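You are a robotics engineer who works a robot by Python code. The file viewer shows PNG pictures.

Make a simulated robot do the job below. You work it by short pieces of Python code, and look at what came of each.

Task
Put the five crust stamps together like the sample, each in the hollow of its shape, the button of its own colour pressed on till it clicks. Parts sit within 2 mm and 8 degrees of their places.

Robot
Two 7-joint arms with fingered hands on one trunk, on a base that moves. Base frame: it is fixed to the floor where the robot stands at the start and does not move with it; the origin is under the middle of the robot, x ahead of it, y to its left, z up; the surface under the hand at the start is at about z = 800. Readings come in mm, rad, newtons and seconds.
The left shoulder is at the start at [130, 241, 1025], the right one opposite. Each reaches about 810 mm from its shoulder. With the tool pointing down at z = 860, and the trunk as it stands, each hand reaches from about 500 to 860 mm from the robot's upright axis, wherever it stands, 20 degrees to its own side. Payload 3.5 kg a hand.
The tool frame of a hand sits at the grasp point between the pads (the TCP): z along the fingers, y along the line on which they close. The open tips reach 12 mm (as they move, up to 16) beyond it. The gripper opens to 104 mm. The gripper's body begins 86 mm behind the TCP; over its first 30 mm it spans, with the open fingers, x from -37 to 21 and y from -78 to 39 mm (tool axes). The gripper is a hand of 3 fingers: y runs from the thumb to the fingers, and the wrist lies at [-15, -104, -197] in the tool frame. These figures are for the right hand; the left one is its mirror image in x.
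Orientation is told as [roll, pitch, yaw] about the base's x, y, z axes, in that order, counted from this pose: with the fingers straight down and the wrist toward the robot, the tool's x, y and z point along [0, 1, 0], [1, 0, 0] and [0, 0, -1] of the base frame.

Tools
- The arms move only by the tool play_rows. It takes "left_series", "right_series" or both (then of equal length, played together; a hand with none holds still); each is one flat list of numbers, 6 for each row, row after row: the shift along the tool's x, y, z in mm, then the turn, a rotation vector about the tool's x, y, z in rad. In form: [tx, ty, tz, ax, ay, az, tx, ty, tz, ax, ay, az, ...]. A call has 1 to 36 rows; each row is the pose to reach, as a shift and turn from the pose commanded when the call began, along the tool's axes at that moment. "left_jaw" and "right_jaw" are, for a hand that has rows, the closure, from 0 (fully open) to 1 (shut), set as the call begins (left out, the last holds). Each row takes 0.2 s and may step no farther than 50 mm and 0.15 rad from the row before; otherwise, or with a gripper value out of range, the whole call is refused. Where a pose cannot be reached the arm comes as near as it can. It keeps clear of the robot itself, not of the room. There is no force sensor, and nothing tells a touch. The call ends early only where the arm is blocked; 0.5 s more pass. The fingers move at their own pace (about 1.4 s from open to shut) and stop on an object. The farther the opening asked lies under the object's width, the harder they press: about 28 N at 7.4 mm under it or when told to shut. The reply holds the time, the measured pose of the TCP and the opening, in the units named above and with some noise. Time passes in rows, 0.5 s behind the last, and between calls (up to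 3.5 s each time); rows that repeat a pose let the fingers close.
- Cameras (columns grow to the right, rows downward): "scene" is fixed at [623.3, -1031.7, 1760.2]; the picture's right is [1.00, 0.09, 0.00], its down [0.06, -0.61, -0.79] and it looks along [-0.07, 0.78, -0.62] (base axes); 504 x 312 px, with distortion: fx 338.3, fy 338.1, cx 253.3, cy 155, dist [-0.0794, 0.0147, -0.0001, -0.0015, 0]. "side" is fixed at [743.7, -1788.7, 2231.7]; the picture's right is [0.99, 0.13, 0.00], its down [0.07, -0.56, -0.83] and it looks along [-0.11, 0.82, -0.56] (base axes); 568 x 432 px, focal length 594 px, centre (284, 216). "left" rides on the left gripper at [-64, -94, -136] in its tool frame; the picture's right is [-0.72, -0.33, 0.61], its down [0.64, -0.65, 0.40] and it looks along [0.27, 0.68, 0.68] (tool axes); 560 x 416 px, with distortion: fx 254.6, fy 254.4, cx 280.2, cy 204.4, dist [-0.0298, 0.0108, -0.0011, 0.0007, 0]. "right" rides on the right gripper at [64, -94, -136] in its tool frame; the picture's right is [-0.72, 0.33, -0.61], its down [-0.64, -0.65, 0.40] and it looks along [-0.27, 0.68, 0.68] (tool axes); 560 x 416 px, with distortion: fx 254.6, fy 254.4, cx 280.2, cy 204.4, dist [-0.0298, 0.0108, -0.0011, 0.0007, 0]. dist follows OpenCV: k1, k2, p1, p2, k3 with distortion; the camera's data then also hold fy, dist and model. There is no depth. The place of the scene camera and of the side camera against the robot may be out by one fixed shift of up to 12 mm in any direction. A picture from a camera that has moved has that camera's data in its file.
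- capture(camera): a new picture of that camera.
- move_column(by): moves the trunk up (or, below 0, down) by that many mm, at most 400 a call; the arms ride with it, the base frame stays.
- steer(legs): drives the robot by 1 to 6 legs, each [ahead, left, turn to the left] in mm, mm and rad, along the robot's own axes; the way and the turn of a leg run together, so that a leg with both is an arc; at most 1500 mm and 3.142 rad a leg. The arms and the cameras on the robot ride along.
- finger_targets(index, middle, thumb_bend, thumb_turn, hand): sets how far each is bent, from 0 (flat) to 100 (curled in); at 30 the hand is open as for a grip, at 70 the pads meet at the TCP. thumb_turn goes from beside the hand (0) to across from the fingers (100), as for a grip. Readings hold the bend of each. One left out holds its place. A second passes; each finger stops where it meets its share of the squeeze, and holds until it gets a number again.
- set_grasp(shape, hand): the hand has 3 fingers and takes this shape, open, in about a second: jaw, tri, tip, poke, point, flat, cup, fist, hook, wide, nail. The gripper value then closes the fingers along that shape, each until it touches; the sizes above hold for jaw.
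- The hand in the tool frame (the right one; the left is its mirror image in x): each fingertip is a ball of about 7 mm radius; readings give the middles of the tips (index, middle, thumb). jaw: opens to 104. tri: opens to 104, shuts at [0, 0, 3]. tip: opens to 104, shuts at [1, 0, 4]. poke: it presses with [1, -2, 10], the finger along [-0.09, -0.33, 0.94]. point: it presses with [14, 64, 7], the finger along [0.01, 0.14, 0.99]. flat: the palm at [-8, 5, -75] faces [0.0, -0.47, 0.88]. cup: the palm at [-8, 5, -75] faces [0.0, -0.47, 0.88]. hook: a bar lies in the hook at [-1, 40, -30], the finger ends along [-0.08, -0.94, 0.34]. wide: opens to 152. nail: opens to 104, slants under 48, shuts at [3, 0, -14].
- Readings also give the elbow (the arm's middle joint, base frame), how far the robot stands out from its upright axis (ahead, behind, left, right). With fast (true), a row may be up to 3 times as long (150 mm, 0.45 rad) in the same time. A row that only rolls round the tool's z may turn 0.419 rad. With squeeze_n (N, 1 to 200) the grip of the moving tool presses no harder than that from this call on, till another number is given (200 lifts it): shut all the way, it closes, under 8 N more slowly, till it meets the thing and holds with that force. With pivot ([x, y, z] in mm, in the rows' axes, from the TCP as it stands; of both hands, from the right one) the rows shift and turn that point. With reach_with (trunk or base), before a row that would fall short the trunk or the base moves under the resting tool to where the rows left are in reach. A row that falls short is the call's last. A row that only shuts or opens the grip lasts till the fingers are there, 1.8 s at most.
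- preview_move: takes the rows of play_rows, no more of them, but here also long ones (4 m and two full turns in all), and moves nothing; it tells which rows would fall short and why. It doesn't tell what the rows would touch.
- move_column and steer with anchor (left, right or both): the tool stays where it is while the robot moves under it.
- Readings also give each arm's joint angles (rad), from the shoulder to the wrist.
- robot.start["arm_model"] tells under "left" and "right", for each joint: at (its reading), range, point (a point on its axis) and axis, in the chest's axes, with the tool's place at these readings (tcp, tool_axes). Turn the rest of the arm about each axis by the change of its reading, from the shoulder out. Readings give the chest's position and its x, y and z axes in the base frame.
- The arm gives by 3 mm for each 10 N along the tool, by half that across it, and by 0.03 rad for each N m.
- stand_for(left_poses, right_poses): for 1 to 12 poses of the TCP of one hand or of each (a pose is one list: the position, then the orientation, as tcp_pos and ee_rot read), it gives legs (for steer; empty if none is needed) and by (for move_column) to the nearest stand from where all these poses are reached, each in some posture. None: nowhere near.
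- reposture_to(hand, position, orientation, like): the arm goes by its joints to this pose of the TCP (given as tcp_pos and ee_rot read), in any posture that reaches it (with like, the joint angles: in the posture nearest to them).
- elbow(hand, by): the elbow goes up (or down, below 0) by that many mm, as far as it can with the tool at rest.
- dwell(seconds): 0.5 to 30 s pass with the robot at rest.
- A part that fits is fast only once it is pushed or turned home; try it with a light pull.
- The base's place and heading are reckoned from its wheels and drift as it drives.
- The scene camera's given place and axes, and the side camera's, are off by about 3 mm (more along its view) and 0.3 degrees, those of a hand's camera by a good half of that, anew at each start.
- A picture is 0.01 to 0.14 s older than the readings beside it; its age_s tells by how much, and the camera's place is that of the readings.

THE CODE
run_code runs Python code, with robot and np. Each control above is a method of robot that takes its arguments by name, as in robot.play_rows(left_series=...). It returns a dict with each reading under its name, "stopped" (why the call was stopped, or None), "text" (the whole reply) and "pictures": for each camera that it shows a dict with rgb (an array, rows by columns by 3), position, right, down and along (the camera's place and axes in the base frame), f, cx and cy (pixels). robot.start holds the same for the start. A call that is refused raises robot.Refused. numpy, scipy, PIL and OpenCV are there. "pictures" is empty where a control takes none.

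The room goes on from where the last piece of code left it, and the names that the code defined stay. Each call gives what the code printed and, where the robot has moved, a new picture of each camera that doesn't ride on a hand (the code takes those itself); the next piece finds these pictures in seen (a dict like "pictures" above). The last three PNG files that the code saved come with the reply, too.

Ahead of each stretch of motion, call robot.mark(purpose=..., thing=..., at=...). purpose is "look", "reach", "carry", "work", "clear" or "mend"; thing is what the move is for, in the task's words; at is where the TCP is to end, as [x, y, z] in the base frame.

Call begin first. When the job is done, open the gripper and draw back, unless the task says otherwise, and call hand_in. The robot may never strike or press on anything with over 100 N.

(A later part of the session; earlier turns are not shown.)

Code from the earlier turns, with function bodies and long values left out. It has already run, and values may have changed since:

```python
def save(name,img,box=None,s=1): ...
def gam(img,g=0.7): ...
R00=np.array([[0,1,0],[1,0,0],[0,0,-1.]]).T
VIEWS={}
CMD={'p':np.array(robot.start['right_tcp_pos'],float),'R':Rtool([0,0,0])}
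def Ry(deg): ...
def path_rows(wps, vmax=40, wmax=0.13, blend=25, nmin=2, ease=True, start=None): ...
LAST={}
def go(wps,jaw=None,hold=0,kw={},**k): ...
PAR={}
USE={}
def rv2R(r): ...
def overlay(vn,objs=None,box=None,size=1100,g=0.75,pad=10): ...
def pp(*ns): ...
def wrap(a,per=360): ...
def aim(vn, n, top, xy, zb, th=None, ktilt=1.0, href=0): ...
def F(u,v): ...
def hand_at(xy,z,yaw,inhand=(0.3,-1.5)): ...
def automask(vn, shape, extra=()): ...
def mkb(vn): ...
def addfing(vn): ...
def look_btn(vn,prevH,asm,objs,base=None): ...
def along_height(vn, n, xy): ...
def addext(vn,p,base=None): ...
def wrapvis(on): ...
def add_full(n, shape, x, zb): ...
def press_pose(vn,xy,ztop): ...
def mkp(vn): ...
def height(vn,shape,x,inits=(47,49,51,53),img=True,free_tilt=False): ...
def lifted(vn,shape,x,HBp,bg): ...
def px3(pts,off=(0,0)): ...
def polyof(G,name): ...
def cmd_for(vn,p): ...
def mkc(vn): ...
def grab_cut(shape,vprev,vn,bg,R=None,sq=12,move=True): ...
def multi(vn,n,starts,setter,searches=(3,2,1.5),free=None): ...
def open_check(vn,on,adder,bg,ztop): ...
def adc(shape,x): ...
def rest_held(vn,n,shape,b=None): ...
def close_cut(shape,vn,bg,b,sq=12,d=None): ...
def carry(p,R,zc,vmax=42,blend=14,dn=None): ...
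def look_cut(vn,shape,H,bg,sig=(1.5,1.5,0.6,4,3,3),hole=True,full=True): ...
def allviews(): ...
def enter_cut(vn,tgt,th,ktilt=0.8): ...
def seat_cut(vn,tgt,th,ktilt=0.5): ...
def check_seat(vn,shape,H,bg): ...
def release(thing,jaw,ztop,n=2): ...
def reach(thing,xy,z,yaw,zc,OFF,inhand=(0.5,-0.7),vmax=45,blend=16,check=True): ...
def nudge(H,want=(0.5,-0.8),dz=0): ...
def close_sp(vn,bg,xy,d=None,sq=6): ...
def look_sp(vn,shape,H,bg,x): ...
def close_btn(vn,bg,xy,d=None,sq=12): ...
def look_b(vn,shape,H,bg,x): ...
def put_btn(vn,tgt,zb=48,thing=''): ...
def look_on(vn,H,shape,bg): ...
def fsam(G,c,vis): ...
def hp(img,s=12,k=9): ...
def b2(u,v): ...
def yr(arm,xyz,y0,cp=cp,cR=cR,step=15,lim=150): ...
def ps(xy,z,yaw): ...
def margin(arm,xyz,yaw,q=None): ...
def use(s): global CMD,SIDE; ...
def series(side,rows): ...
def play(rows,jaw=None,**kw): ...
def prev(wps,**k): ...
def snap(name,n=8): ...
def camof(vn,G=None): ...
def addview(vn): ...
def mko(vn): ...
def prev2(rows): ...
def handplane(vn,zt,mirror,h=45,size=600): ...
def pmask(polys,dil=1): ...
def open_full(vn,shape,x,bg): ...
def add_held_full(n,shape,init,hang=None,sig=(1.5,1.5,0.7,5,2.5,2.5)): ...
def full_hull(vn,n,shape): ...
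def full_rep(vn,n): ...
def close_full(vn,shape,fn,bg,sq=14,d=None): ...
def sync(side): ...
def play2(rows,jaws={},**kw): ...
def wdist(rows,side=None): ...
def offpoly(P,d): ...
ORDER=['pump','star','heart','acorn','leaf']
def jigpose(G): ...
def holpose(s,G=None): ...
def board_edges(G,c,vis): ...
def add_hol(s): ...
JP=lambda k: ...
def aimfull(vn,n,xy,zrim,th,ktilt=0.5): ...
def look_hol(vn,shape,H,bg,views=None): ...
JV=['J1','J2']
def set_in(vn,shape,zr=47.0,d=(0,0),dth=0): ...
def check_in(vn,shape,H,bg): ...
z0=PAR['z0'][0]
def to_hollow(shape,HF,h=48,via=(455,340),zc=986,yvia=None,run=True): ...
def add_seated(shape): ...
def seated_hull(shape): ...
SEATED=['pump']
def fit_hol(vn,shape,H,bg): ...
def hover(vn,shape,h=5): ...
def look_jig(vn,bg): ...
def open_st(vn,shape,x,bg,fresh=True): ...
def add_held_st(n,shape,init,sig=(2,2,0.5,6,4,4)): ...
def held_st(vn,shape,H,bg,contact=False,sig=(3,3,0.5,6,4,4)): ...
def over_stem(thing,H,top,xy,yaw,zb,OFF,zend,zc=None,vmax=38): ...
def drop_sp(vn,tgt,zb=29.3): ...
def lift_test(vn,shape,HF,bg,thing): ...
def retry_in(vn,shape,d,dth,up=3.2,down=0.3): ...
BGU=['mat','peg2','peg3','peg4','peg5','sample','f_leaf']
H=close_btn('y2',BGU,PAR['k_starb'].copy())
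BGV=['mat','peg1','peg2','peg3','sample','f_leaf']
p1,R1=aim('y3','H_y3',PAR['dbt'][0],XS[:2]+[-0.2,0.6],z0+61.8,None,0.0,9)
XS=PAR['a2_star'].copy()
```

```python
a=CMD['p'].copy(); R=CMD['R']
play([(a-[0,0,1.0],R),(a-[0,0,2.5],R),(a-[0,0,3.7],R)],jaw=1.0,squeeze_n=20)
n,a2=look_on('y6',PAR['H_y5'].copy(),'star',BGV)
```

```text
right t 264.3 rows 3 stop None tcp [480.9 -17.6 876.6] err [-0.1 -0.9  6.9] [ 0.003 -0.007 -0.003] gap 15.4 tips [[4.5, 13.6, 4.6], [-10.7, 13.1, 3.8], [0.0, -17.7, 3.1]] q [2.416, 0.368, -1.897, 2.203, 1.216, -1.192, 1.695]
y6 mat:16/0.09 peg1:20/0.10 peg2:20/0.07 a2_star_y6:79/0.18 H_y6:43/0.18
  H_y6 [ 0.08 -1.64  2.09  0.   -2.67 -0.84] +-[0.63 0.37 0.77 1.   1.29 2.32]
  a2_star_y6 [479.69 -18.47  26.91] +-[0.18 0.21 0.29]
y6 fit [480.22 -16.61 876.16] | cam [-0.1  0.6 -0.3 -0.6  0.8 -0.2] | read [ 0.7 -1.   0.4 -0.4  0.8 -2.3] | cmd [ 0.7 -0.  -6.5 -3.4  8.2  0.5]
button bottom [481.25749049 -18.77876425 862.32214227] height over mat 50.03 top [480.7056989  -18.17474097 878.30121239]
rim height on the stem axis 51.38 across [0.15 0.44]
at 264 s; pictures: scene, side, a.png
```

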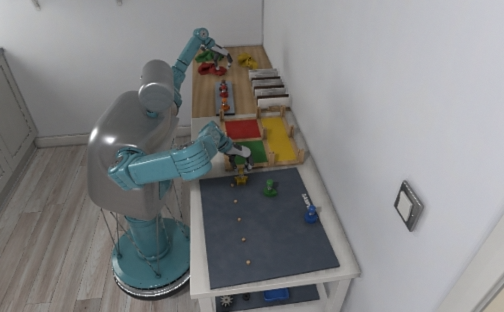

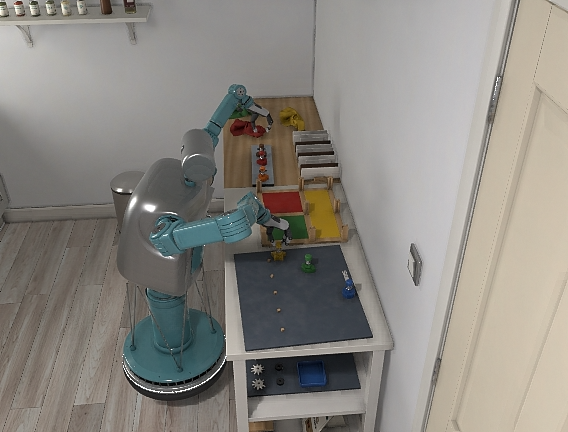

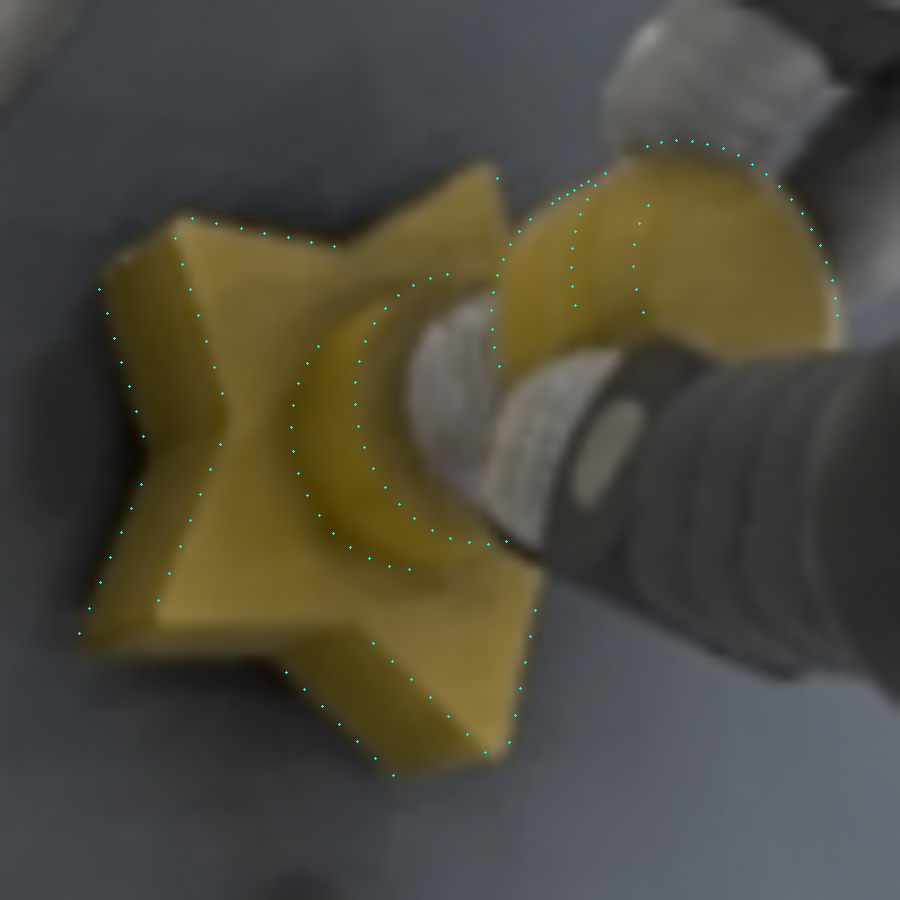

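```python
XSTAR=PAR[a2].copy(); add_full('f_star','star',XSTAR,51.3)
use('right')
play([(CMD['p']+[0,0,2.8],CMD['R']),(CMD['p']+[0,0,5.6],CMD['R'])])
a=CMD['p'].copy(); park=np.array([545,-330,1010.])
wp=[(np.r_[a[:2],925],CMD['R']),(park,Ry(15))]
r=prev(wp,vmax=45,blend=25); print(wdist(path_rows(wp,vmax=45,blend=25))); assert 'every row' in r['text']
robot.mark(purpose='clear',thing='yellow button',at=[float(x) for x in park])
play([(a,CMD['R'])]*2,jaw=0.55,squeeze_n=200)
go(wp,jaw=0.3,vmax=45,blend=25) if False else go(wp,vmax=45,blend=25)
use('left')
def back_to(thing,xy,yaw,via=(450,340),zv=965,off=(0.8,0.3,0.6),inhand=(-2.0,0.0)):
    p,R=hand_at(xy,z0+64.3,yaw,inhand); robot.mark(purpose='reach',thing=thing,at=[float(x) for x in p]); p=p-off
    y0=np.degrees(np.arctan2(CMD['R'][1,1],CMD['R'][0,1]))
    wp=[([*via,zv],Ry((y0+yaw)/2)),(np.r_[p[:2],935],R),(p,R)]
    rows=path_rows(wp,vmax=45,blend=24); print(wdist(rows)); r=prev(wp,vmax=45,blend=24); assert 'every row' in r['text'] and wdist(rows).min()>250
    go(wp,vmax=45,blend=24)
back_to('star stamp',XSTAR[:2],-20)
fn,H=open_full('L14','star',XSTAR,['mat','peg1','peg2','peg3','peg4','sample','f_leaf'])
save('a.png',gam(VIEWS['L14']['rgb'],0.8),None,2.2)
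```

```text
right t 265.1 rows 2 stop None tcp [479.3 -17.1 876.7] err [-1.7 -0.4  1.4] [-0.001 -0.005  0.   ] gap 14.9 tips [[4.5, 13.6, 4.6], [-11.3, 13.9, 3.3], [0.0, -17.7, 3.1]] q [2.419, 0.368, -1.892, 2.201, 1.229, -1.194, 1.686]
every row is in reach
[321. 323. 315. 313. 317. 327. 342. 363. 380. 389.]
right t 266.6 rows 2 stop None tcp [480.2 -17.4 875.8] err [-0.8 -0.7  0.5] [-0.001 -0.003  0.   ] gap 46.0 tips [[5.4, 31.1, 4.1], [-11.1, 31.8, 4.3], [-0.2, -31.1, 3.7]] q [2.417, 0.368, -1.894, 2.201, 1.227, -1.194, 1.688]
right t 269.0 rows 10 stop None tcp [ 544.5 -331.5 1009.7] err [-0.5 -1.5 -0.3] [0.003 0.001 0.002] gap 45.8 tips [[5.4, 31.1, 4.1], [-11.1, 31.8, 4.3], [-0.2, -31.1, 3.7]] q [2.601, 1.23, -1.81, 1.878, 1.681, -1.319, 0.408]
[496. 462. 431. 400. 372. 346. 324. 305. 292. 283. 275. 266. 262. 265. 273. 288. 307. 330. 345. 339. 337.]
every row is in reach
left t 273.6 rows 21 stop None tcp [479.9 -21.7 875.5] err [-0.9 -2.2 -0.5] [-0.001 -0.001  0.002] gap 40.6 tips [[-6.1, 28.1, 3.6], [11.0, 27.2, 3.6], [-0.5, -29.0, 3.7]] q [2.225, 0.305, -1.721, 2.11, 1.169, -1.309, 1.564]
83.4 (142, 0.24208701325724233) [479.72 -18.92  26.74]
82.2 (159, 0.3247012536722471) [479.69 -19.16  26.42]
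82.1 (157, 0.33953763076078924) [479.67 -19.23  26.37]
L14 mat:31/0.11 peg1:20/0.09 peg2:20/0.07 peg3:20/0.06 sample:170/0.20 f_leaf:158/0.29 f_star_L14:159/0.14
  f_star_L14 [479.75 -18.72  27.06] +-[0.13 0.13 0.23]
  f_star_L14_b [-0.05 -0.68 51.64] +-[0.33 0.14 0.44]
L14 fit [481.59 -20.87 876.34] | cam [-1.5  0.3 -0.6  0.5 -0.5  0.9] | read [-1.7 -0.8 -0.8  1.6 -1.1  2.6] | cmd [-0.8  1.4 -0.4  2.9 -0.5  0.5]
button top in hand [-2.28  0.72  3.54]
at 274 s; pictures: scene, side, b.png, a.png
```

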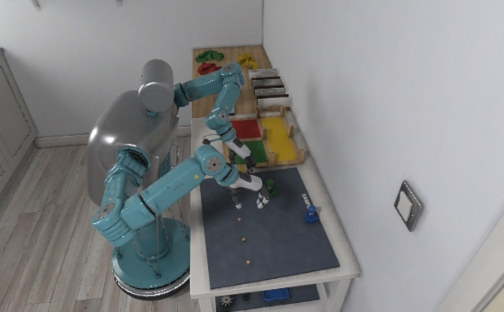

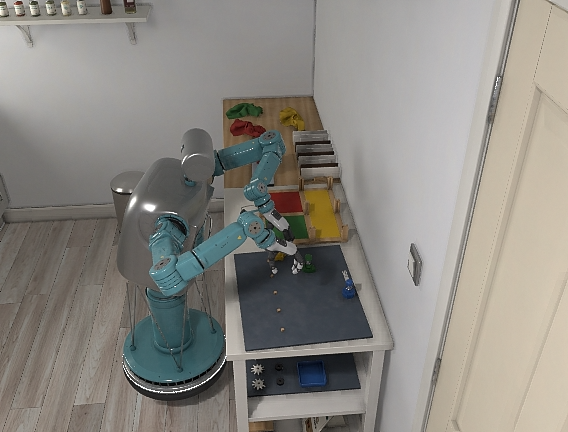

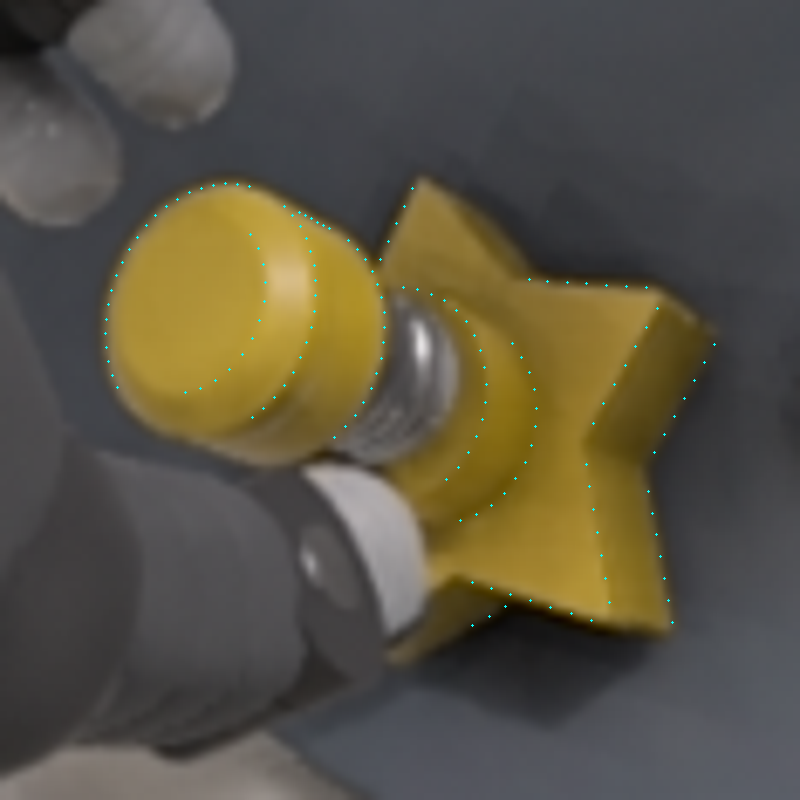

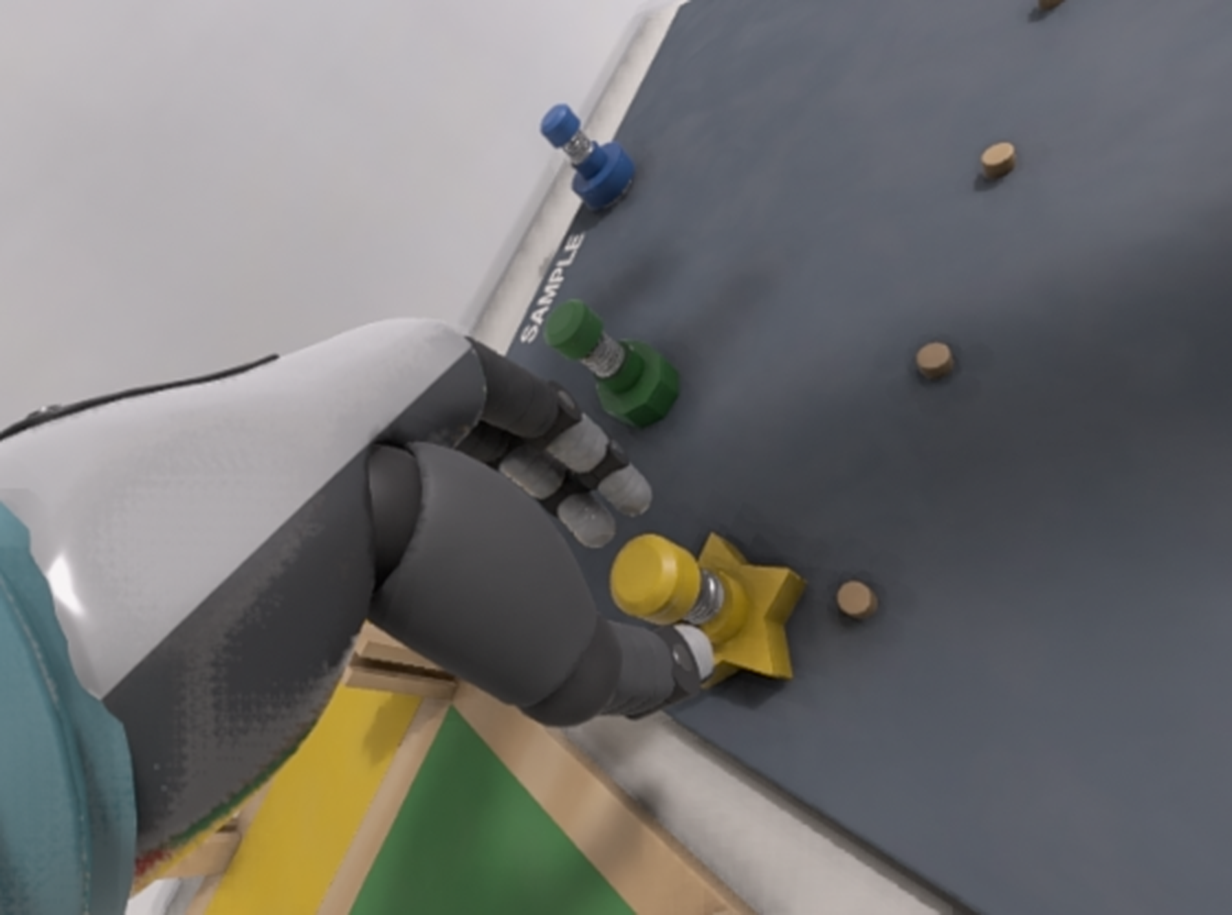

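```python
BGW=['mat','peg1','peg2','peg3','sample','f_leaf']
HF=close_full('L15','star',fn,BGW,sq=14)
assert abs(HF[1])<3.5
HF=lift_test('L16','star',HF,BGW,'star stamp')
```

```text
left t 274.9 rows 1 stop None tcp [480.1 -21.2 875.9] err [-0.7 -1.7 -0.1] [-0.001 -0.001  0.002] gap 15.9 tips [[-5.3, 13.6, 3.9], [11.0, 11.7, 3.5], [-0.8, -21.0, 2.8]] q [2.225, 0.307, -1.721, 2.11, 1.171, -1.309, 1.562]
89.1 (136, 0.14415533527580404) [-3.59  0.89  3.25 46.55  0.77 -0.42]
89.0 (137, 0.15044601139720043) [-3.59  0.89  3.24 46.53  0.76 -0.42]
89.0 (138, 0.15556626462946305) [-3.58  0.9   3.25 46.53  0.75 -0.41]
L15 H_L15:137/0.13
  H_L15 [-3.59  0.91  3.26 46.49  0.54 -0.22] +-[0.23 0.14 0.27 0.27 0.34 0.32]
rim [478.79 -18.12 864.07] cutter bottom [479.34 -17.8  812.08] heading 26.5 tilt [-0.35 -0.23] hang 51.99
left t 276.1 rows 2 stop None tcp [480.  -19.6 887.4] err [-0.8 -0.1  1.4] [-0.003 -0.001  0.002] gap 14.6 tips [[-5.9, 12.8, 5.1], [11.0, 11.7, 3.5], [-0.2, -20.3, 2.8]] q [2.241, 0.314, -1.7, 2.107, 1.197, -1.318, 1.546]
89.3 (135, 0.16544951513610118) [-2.75  1.09  2.42 45.71  1.83  0.98]
89.2 (135, 0.1696647441875782) [-2.75  1.1   2.42 45.71  1.82  0.98]
59.6 (132, 0.40305073895846305) [-2.98  1.32  2.55 42.59  0.18 -0.49]
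76.6 (132, 0.2897454200788743) [-2.59  0.87  3.15 46.14  2.66  0.21]
75.6 (134, 0.2798833622146367) [-2.79  0.83  2.99 46.06  2.7  -0.08]
75.0 (137, 0.32618652472985943) [-2.82  0.87  2.86 46.16  2.71 -0.12]
56.4 (132, 0.48349505524812114) [-2.54  0.93  3.15 46.54  3.18 -1.  ]
51.1 (127, 0.4724142231069869) [-3.1   0.91  2.93 46.75  2.45 -1.69]
48.2 (131, 0.6348201919308342) [-3.32  0.88  3.01 47.27  3.5  -1.33]
L16 H_L16:134/0.14
  H_L16 [-2.75  1.04  2.53 45.74  1.85  0.96] +-[0.37 0.21 0.49 0.27 0.33 0.32]
  H_L16_h [55.9   0.14  0.01] +-[0.6  0.27 0.25]
rim [479.49 -17.18 873.47] cutter bottom [479.34 -15.26 817.61] heading 25.8 tilt [ 0.28 -1.9 ] hang 55.90
cutter over mat 5.3
at 276 s; pictures: scene, side, b.png, a.png
```

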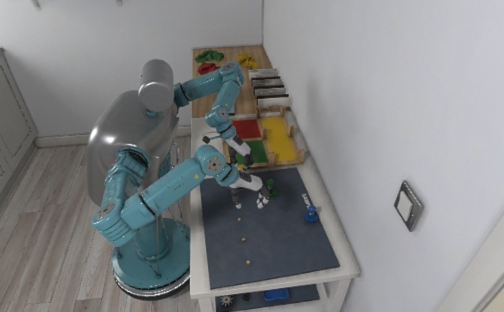

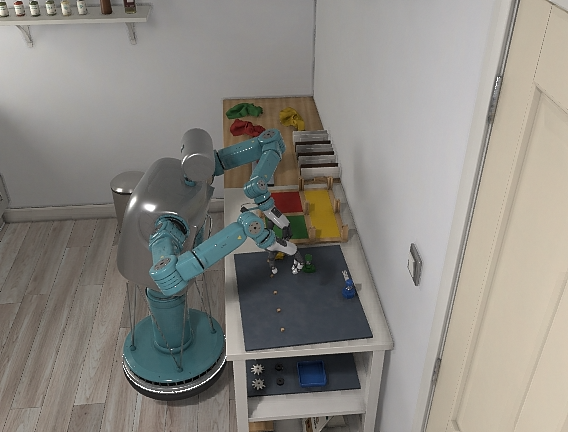

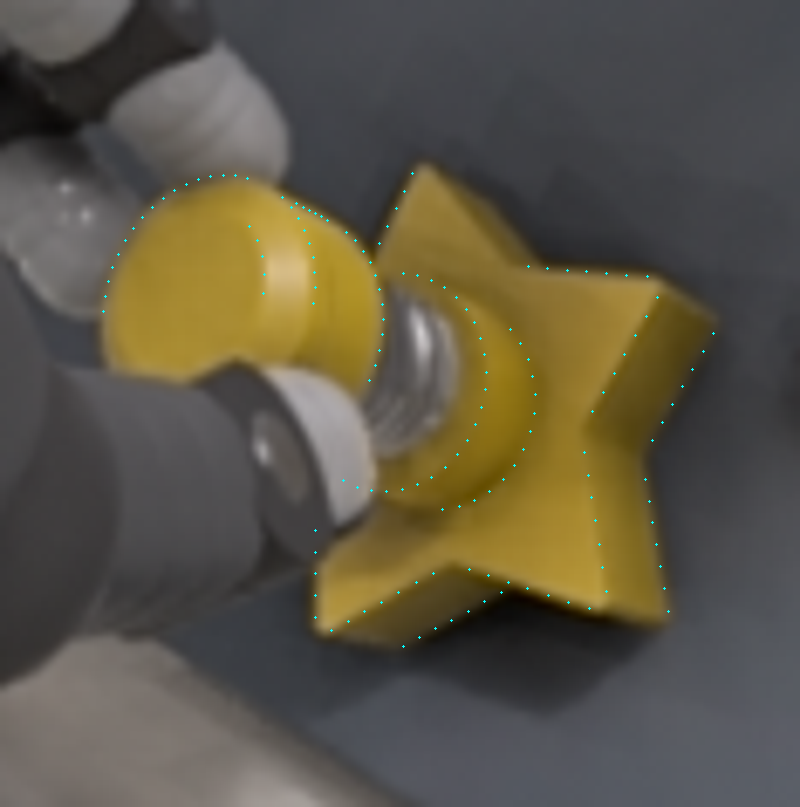

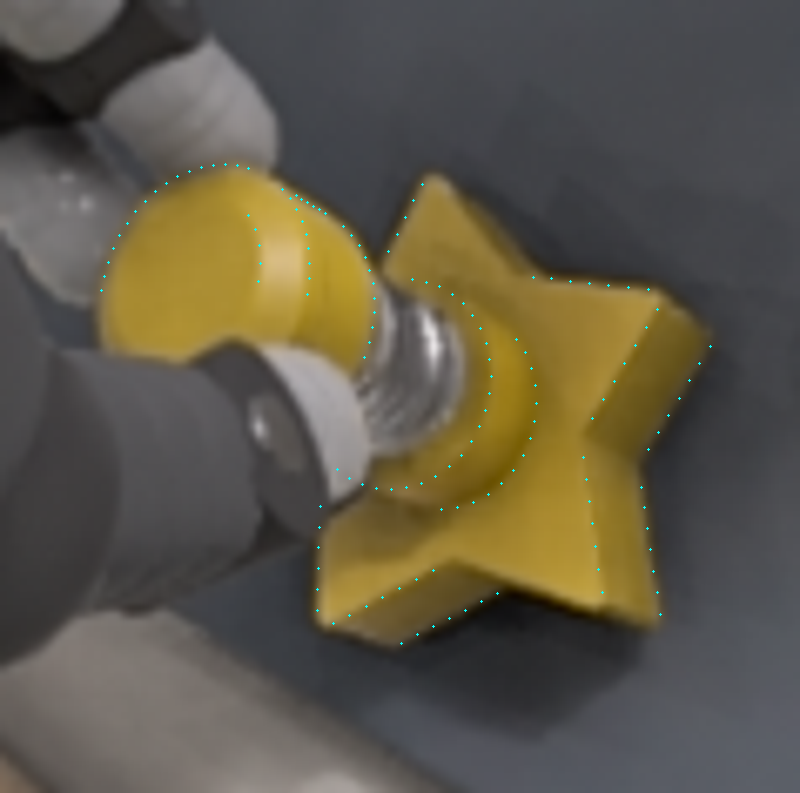

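```python
HF[3]-=72
def to_hollow2(shape,HF,h=7,via=(455,340),zc=986,off=(0.3,0,0)):
    q,t=holpose(shape); yaw=wrap(t-HF[3]); y0=np.degrees(np.arctan2(CMD['R'][1,1],CMD['R'][0,1])); R=Ry(yaw); Rh=R@R00.T
    Rs=Rh@rv2R(np.radians([HF[4],HF[5],0])); ref=Rh@HF[:3]-Rs@[0,0,16+55.6]
    p=q+[0,0,h]-ref-off; a=CMD['p'].copy()
    wp=[(np.r_[a[:2],zc-10],CMD['R']),([*via,zc],Ry(y0+(yaw-y0)*0.55)),(np.r_[p[:2],zc-6],R),(p+[0,0,25],R)]
    rows=path_rows(wp,vmax=44,blend=24,ease=False); a0=rows[0]; rows=[(a+(a0[0]-a)*0.45,a0[1])]+rows+[(p+[0,0,8],R),(p,R)]
    print('yaw',round(yaw,1),wdist(rows)); print(np.round([x[0] for x in rows[-8:]]))
    assert prev2({'left':rows}) and wdist(rows).min()>250
    play(rows)
to_hollow2('star',HF)
vn='J14'; v=snap(vn); addview(vn); save('a.png',gam(v['rgb'],0.8),None,2.2)
fit_hol('J14','star',HF,['board','in_pump'])
```

```text
yaw 37.4 [342. 348. 359. 343. 322. 304. 290. 281. 276. 276. 282. 285. 284. 289. 299. 312. 330. 350. 357. 343. 339. 337.]
[[387. 472. 983.]
 [367. 510. 982.]
 [348. 548. 981.]
 [328. 586. 981.]
 [316. 609. 963.]
 [316. 609. 920.]
 [316. 609. 903.]
 [316. 609. 895.]]
every row is in reach
left fingertips at the last pose, as now bent (base frame): [[330.0, 612.0, 891.0], [319.0, 625.0, 892.0], [300.0, 597.0, 893.0]]
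left t 280.9 rows 22 stop None tcp [317.4 609.1 894.6] err [ 1.4  0.  -0.7] [-0.003 -0.001 -0.003] gap 13.3 tips [[-6.7, 11.9, 5.0], [11.0, 11.7, 3.5], [0.3, -18.8, 2.8]] q [2.293, 2.218, -1.482, 2.105, 1.262, -1.477, 0.463]
82.9 (135, 0.19919870390402755) [ -2.11   1.56   2.3  -26.94   1.58   1.58]
82.9 (136, 0.20325985710355637) [ -2.13   1.59   2.28 -26.82   1.6    1.58]
82.8 (135, 0.19096895827327612) [ -2.1    1.57   2.29 -26.85   1.6    1.6 ]
J14 H_J14:133/0.16
  H_J14 [ -2.13   1.55   2.31 -26.84   1.67   1.77] +-[0.28 0.17 0.35 0.33 0.36 0.29]
  H_J14_h [55.57  0.22  0.07] +-[0.38 0.24 0.25]
J1 board:79/0.03 hol_pump:38/0.06 hol_star:30/0.06 hol_heart:21/0.09
J2 board:115/0.09 hol_pump:37/0.08
J3 board:109/0.08
J5 board:98/0.05 hol_star:56/0.07 hol_heart:28/0.04 hol_acorn:26/0.15 hol_leaf:24/0.06 in_pump:101/0.24
J6 board:88/0.04 hol_star:49/0.07 hol_acorn:17/0.14 hol_leaf:28/0.09 in_pump:89/0.29
J8 board:99/0.04 hol_star:56/0.10 hol_acorn:17/0.07 hol_leaf:20/0.06 in_pump:79/0.20 in_heart:137/0.20
J9 board:71/0.05 hol_star:39/0.06 hol_acorn:26/0.07 hol_leaf:26/0.04 in_heart:109/0.21
J10 board:67/0.05 hol_star:28/0.05 hol_leaf:21/0.04 in_heart:161/0.27
J13 board:78/0.04 hol_star:40/0.04 hol_leaf:21/0.05 in_heart:99/0.19 in_acorn:121/0.17
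J14 board:128/0.07 in_pump:109/0.24
  jig [325.3  536.25  11.04 819.22] +-[0.27 0.27 0.04 0.33]
  jigd [ 50.15  49.96 -41.61 339.01  74.21   4.38] +-[0.13 0.13 0.16 0.39 0.15 0.3 ]
  hold [3.33] +-[0.03]
  ho_pump [ 0.   -0.    0.18] +-[0.01 0.01 0.44]
  ho_star [0.15 0.2  0.05] +-[0.12 0.18 0.1 ]
  ho_heart [  0.     0.03 180.15] +-[0.18 0.29 0.44]
  ho_acorn [ -0.17  -0.14 179.7 ] +-[0.15 0.39 0.44]
  ho_leaf [ 0.05  0.03 -0.07] +-[0.14 0.52 0.54]
  in_pump [-0.41 -0.27  0.46 47.23] +-[0.13 0.17 0.57 0.17]
  in_heart [ 0.12  0.82  0.14 46.57] +-[0.17 0.14 0.56 0.17]
  in_acorn [-0.15  0.42  2.23 47.36] +-[0.17 0.2  1.12 0.4 ]
  v:J14 [-0.42  0.06  0.23 -0.53 -0.09 -0.05] +-[0.25 0.24 0.28 0.19 0.25 0.15]
rim [313.5  609.34 881.45] cutter bottom [311.45 609.41 825.92] heading 10.3 tilt [2.32 0.04] hang 55.57
hollow [311.19 609.31 819.22] 11.1 stamp - hollow [0.25 0.1  6.7 ] -0.8
at 281 s; pictures: scene, side, a.png, b.png
```

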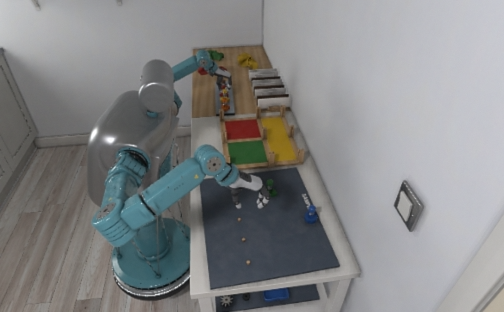

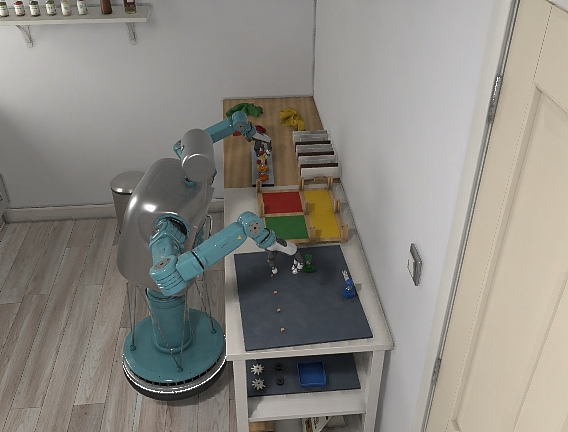

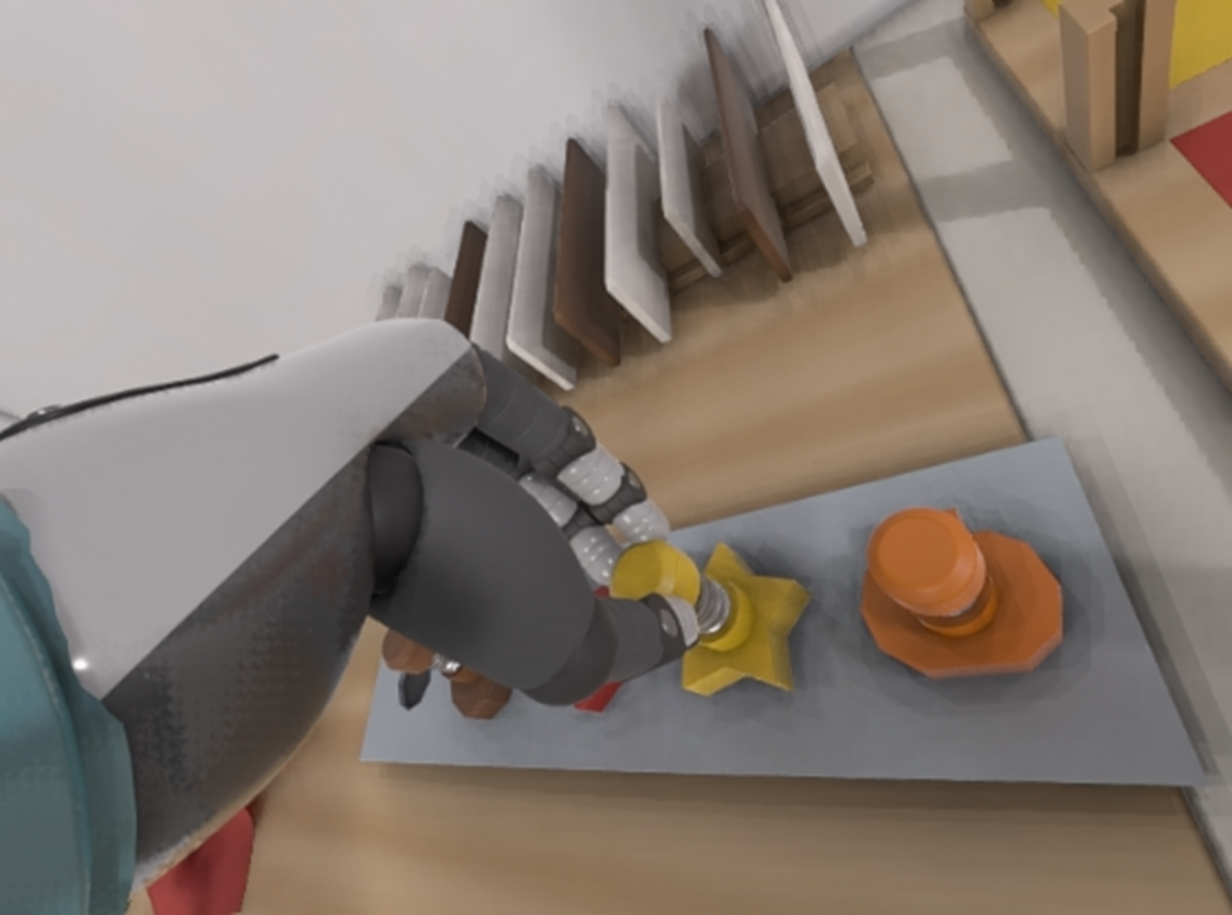

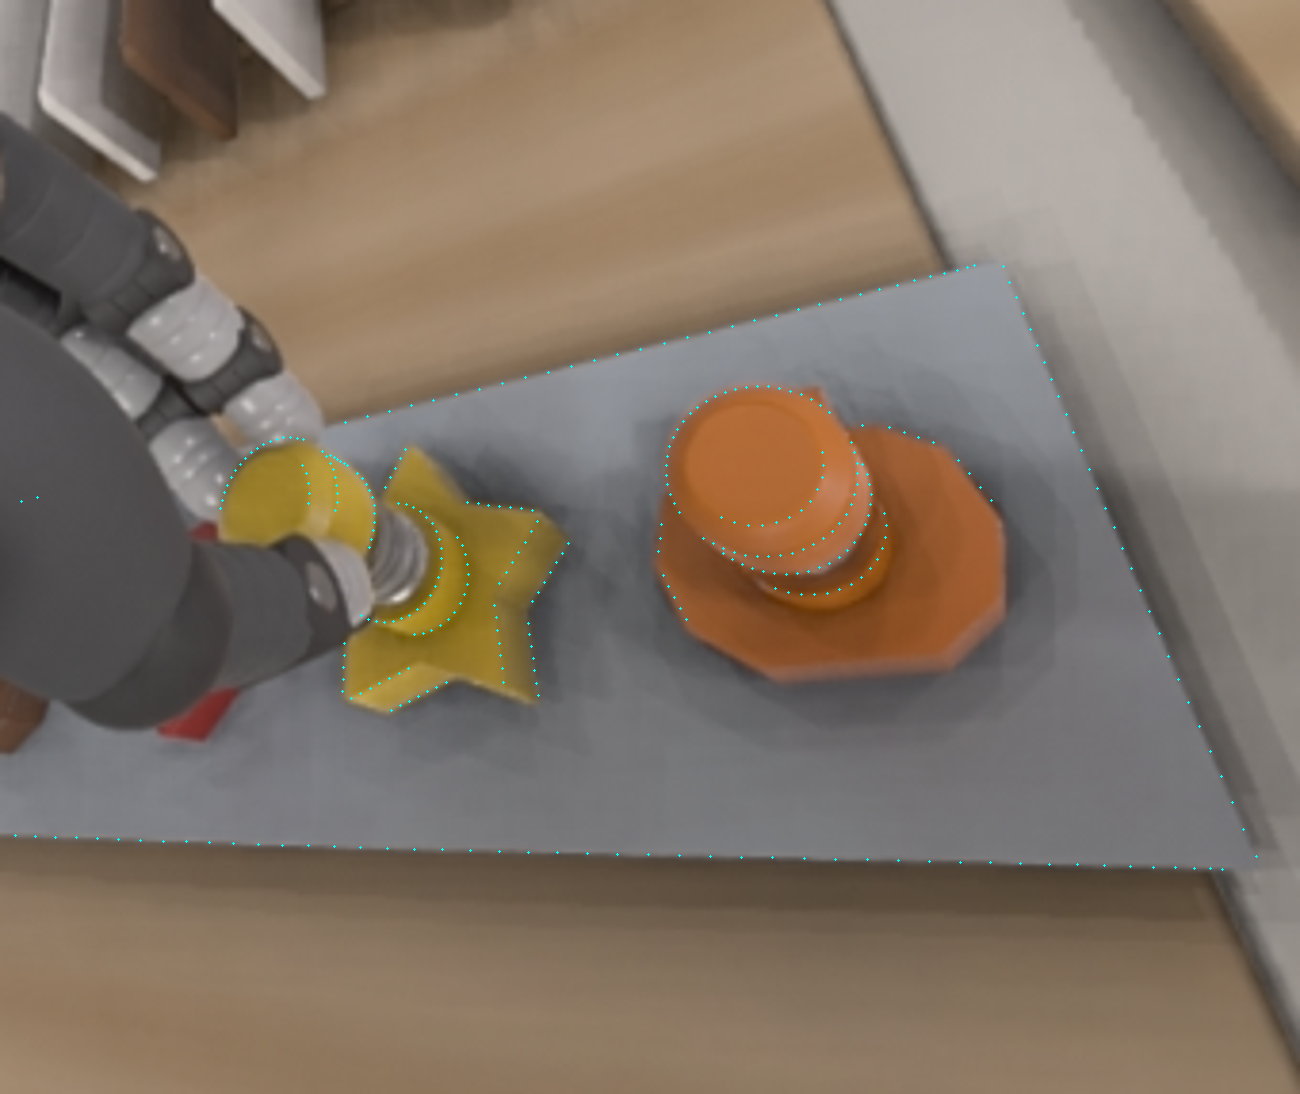

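```python
import inspect
set_in('J14','star',zr=47.3)
check_in('J15','star',PAR['H_J14'].copy(),['board','in_pump'])
```

```text
left t 282.2 rows 4 stop None tcp [314.5 609.1 883.2] err [0.3 0.1 2.8] [-0.002 -0.001 -0.001] gap 13.7 tips [[-6.7, 11.9, 5.0], [10.8, 11.3, 4.5], [0.3, -18.8, 2.8]] q [2.304, 2.258, -1.517, 2.126, 1.237, -1.435, 0.471]
45 44.2 [ -1.8    1.36   2.31 -29.88   1.78   3.47] [43.32  0.03  0.01]
47 79.8 [ -1.98   1.37   2.26 -25.99   2.07   1.65] [50.17 -0.1   0.15]
49 79.6 [ -1.99   1.39   2.26 -25.99   2.05   1.64] [50.17 -0.1   0.15]
51.5 79.7 [ -1.99   1.39   2.26 -25.98   2.04   1.64] [50.2  -0.1   0.16]
54 67.4 [ -1.92   1.52   2.25 -27.27   1.19   2.04] [50.31  0.    0.09]
rim [311.57 609.74 868.98] cutter bottom [310.33 610.28 818.83] heading 12.1 tilt [ 1.27 -0.48] hang 50.17
stamp - hollow [-0.86  0.97 -0.39] 1.0 rim over board 49.8
  v:J15 [ 0.22  0.25 -0.23 -0.34 -0.22 -0.21]
at 282 s; pictures: scene, side, b.png
```

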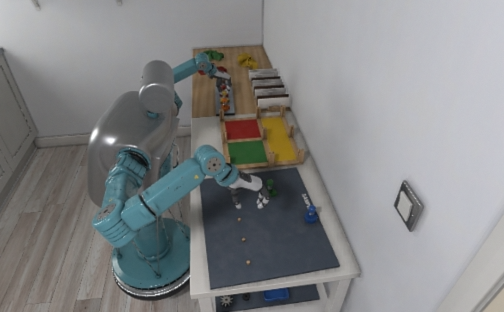

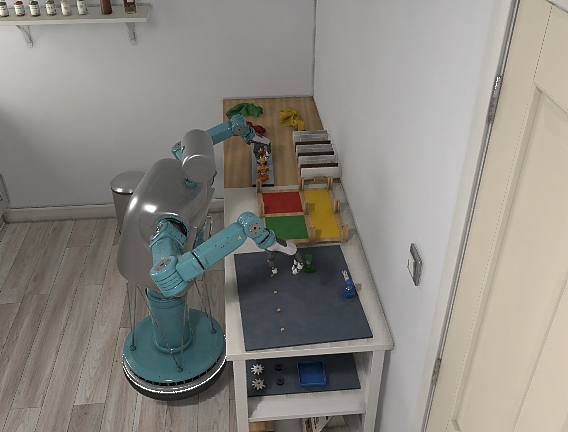

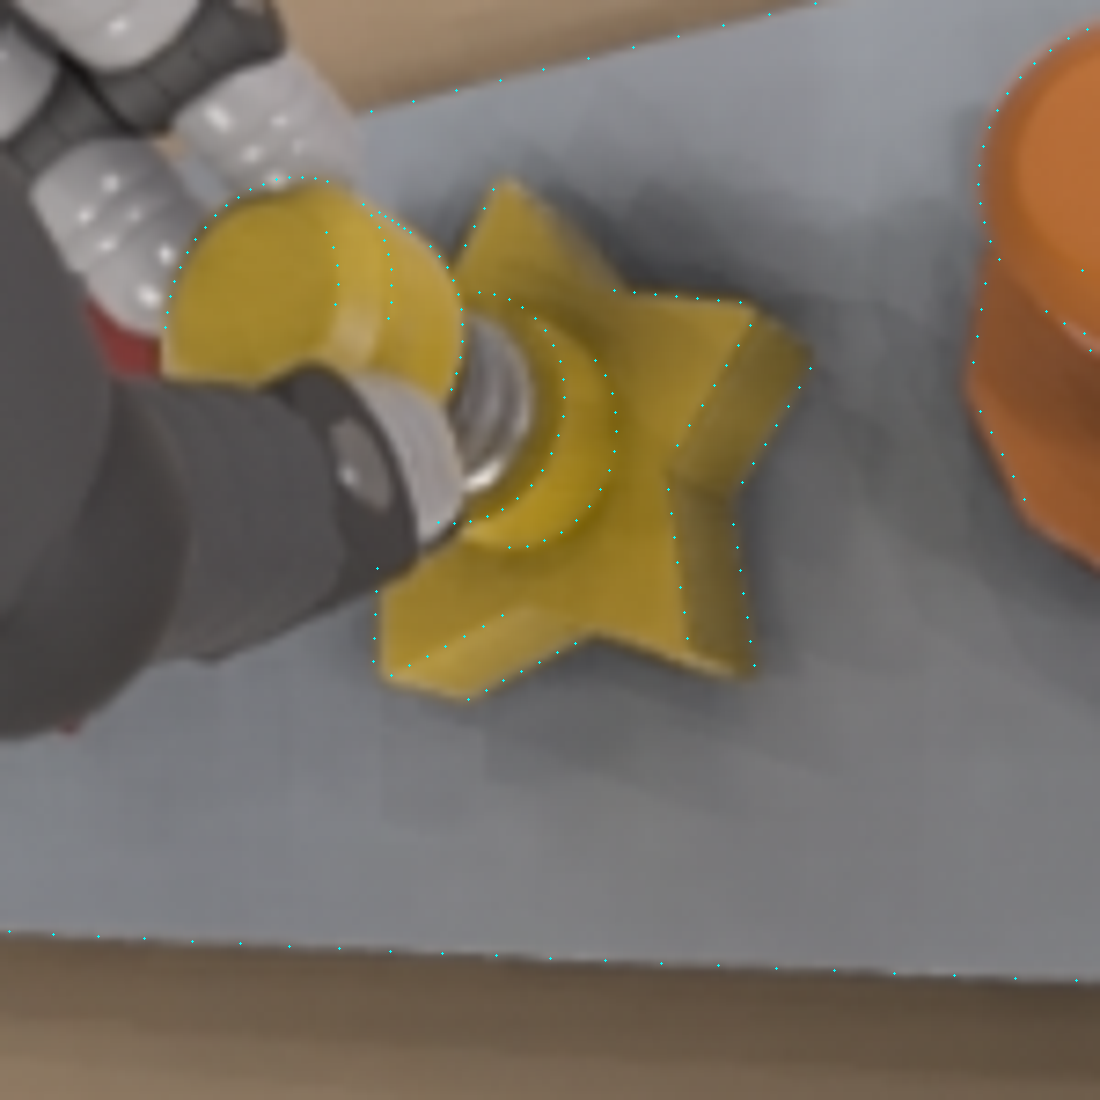

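```python
pp('jig','jigd','hold',*['ho_'+s for s in ORDER],*['in_'+s for s in SEATED])
print(JV)
for k in JV: print(k,USE[k])
for s in ORDER: print(s,holpose(s))
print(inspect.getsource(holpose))
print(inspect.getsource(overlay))
```

```text
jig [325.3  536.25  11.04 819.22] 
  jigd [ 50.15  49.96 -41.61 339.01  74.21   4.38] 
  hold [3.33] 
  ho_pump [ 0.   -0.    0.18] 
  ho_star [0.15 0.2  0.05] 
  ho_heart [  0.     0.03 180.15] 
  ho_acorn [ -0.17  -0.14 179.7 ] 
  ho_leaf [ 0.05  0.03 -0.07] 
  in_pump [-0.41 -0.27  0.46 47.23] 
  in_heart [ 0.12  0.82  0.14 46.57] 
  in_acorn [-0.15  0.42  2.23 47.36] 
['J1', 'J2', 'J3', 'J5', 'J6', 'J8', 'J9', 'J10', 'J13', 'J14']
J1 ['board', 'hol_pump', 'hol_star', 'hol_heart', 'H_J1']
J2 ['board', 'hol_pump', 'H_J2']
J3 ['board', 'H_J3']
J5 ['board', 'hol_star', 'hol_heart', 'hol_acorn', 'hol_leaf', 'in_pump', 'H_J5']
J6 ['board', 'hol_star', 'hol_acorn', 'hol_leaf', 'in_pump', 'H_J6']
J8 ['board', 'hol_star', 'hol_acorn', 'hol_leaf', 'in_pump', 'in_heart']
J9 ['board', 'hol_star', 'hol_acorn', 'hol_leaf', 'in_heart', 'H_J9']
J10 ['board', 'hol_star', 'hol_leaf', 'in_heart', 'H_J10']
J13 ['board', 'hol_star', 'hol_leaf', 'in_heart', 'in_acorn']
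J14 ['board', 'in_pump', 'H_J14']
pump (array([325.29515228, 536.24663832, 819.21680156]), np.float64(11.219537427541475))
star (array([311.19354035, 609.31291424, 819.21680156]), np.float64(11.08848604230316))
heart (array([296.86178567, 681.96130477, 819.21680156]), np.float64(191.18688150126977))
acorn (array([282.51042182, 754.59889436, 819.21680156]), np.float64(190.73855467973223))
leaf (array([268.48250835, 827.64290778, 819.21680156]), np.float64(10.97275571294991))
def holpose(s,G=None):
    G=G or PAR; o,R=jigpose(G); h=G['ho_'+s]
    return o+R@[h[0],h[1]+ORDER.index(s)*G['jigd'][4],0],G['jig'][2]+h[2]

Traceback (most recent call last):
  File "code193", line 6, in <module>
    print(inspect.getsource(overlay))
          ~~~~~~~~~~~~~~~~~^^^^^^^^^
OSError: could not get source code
at 282 s; pictures: none, as the robot has not moved
```

```python
robot.mark(purpose='mend',thing='star stamp',at=[315.1,608.0,880.3])
retry_in('J15','star',[0.9,-1.0],-1.0)
check_in('J16','star',PAR['H_J15'].copy(),['board','in_pump'])
```

```text
left t 283.3 rows 4 stop None tcp [315.4 608.6 881. ] err [0.3 0.6 0.9] [-0.001 -0.003 -0.001] gap 13.6 tips [[-6.7, 11.9, 5.0], [11.0, 11.7, 3.4], [0.3, -18.8, 2.8]] q [2.304, 2.262, -1.522, 2.128, 1.243, -1.422, 0.456]
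45 76.1 [ -1.99   1.36   2.22 -25.59   2.83   1.62] [46.83 -0.06  0.16]
47 76.2 [ -1.98   1.37   2.21 -25.59   2.79   1.61] [46.9  -0.06  0.17]
49 74.1 [ -1.97   1.37   2.18 -25.46   2.83   1.43] [47.34 -0.03  0.16]
51.5 49.8 [ -2.21   1.46   2.26 -26.34   2.21   0.53] [50.14  0.07 -0.03]
54 38.8 [ -2.19   1.41   2.3  -21.9    2.36   0.83] [54.14 -0.01 -0.03]
rim [312.26 608.83 866.7 ] cutter bottom [310.84 609.89 819.84] heading 11.5 tilt [ 1.62 -1.12] hang 46.90
stamp - hollow [-0.36  0.58  0.62] 0.4 rim over board 47.5
  v:J16 [ 0.6   0.51 -0.58 -0.3  -0.19 -0.15]
at 283 s; pictures: scene, side, b.png
```

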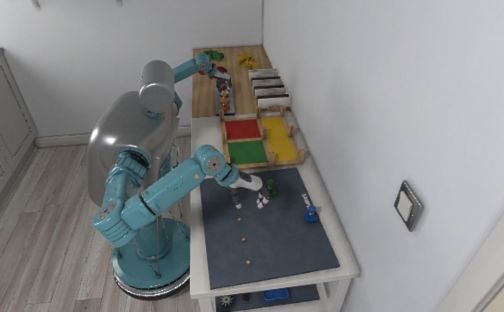

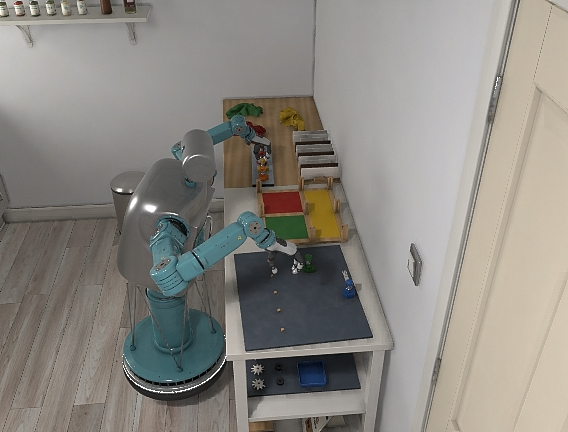

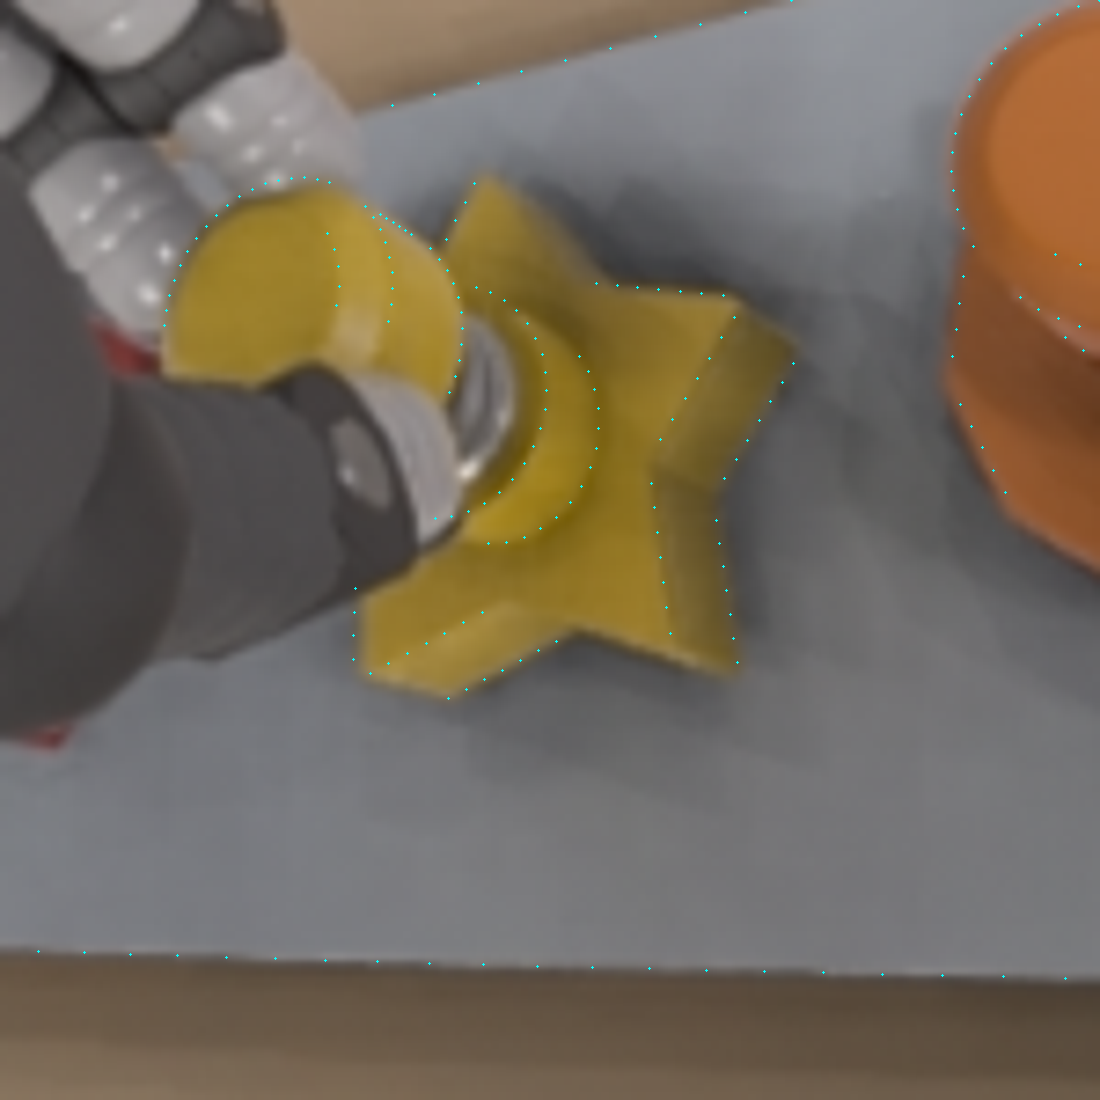

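```python
release('star stamp',0.6,960)
go([(np.r_[CMD['p'][:2],960],CMD['R'])])
add_seated('star'); SEATED.append('star')
look_jig('J17',['board','in_pump','in_star'])
save(VIEWS['J17']['rgb'],'a.png') if False else None
```

```text
left t 284.9 rows 2 stop None tcp [315.5 608.6 880.7] err [0.4 0.6 0.6] [-0.001 -0.002 -0.   ] gap 41.9 tips [[-5.7, 28.3, 4.1], [11.4, 27.6, 3.8], [-0.2, -29.1, 2.5]] q [2.304, 2.262, -1.524, 2.128, 1.243, -1.422, 0.456]
left t 286.2 rows 4 stop None tcp [315.5 607.6 961.4] err [ 0.4 -0.4  1.4] [ 0.001 -0.003 -0.001] gap 41.9 tips [[-5.7, 28.3, 4.1], [11.4, 27.6, 3.8], [-0.2, -29.1, 2.5]] q [2.299, 2.11, -1.267, 2.035, 1.346, -1.662, 0.45]
J1 board:79/0.03 hol_pump:38/0.07 hol_star:30/0.06 hol_heart:21/0.07
J2 board:115/0.08 hol_pump:37/0.09
J3 board:109/0.08
J5 board:98/0.05 hol_star:56/0.07 hol_heart:28/0.04 hol_acorn:26/0.15 hol_leaf:24/0.06 in_pump:101/0.25
J6 board:88/0.05 hol_star:49/0.07 hol_acorn:17/0.13 hol_leaf:28/0.09 in_pump:88/0.30
J8 board:99/0.05 hol_star:56/0.10 hol_acorn:17/0.07 hol_leaf:20/0.05 in_pump:79/0.21 in_heart:136/0.20
J9 board:71/0.05 hol_star:39/0.07 hol_acorn:25/0.07 hol_leaf:26/0.04 in_heart:110/0.20
J10 board:67/0.05 hol_star:28/0.05 hol_leaf:21/0.04 in_heart:161/0.26
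J13 board:78/0.04 hol_star:40/0.05 hol_leaf:21/0.04 in_heart:99/0.19 in_acorn:121/0.17
J14 board:128/0.06 in_pump:109/0.27
J17 board:142/0.07 in_pump:53/0.33 in_star:151/0.33
  jig [325.25 536.21  11.04 819.19] +-[0.26 0.26 0.04 0.32]
  jigd [ 50.17  49.97 -41.65 339.13  74.25   4.3 ] +-[0.12 0.12 0.16 0.37 0.15 0.3 ]
  ho_pump [ 0.   -0.    0.17] +-[0.01 0.01 0.44]
  ho_star [0.16 0.24 0.05] +-[0.12 0.17 0.1 ]
  ho_heart [  0.01   0.05 180.15] +-[0.18 0.29 0.44]
  ho_acorn [ -0.17  -0.14 179.69] +-[0.15 0.39 0.44]
  ho_leaf [ 0.05  0.01 -0.06] +-[0.14 0.52 0.54]
  in_pump [-0.41 -0.21  0.23 47.22] +-[0.13 0.16 0.58 0.17]
  in_heart [ 0.12  0.82  0.13 46.59] +-[0.17 0.14 0.56 0.17]
  in_acorn [-0.15  0.42  2.24 47.37] +-[0.17 0.2  1.11 0.4 ]
  in_star [-0.11  0.27  0.71 46.6 ] +-[0.14 0.16 0.35 0.36]
  v:J17 [ 0.51  0.03 -0.28 -0.32 -0.05  0.03] +-[0.3  0.27 0.3  0.22 0.3  0.16]
at 286 s; pictures: scene, side, b.png
```

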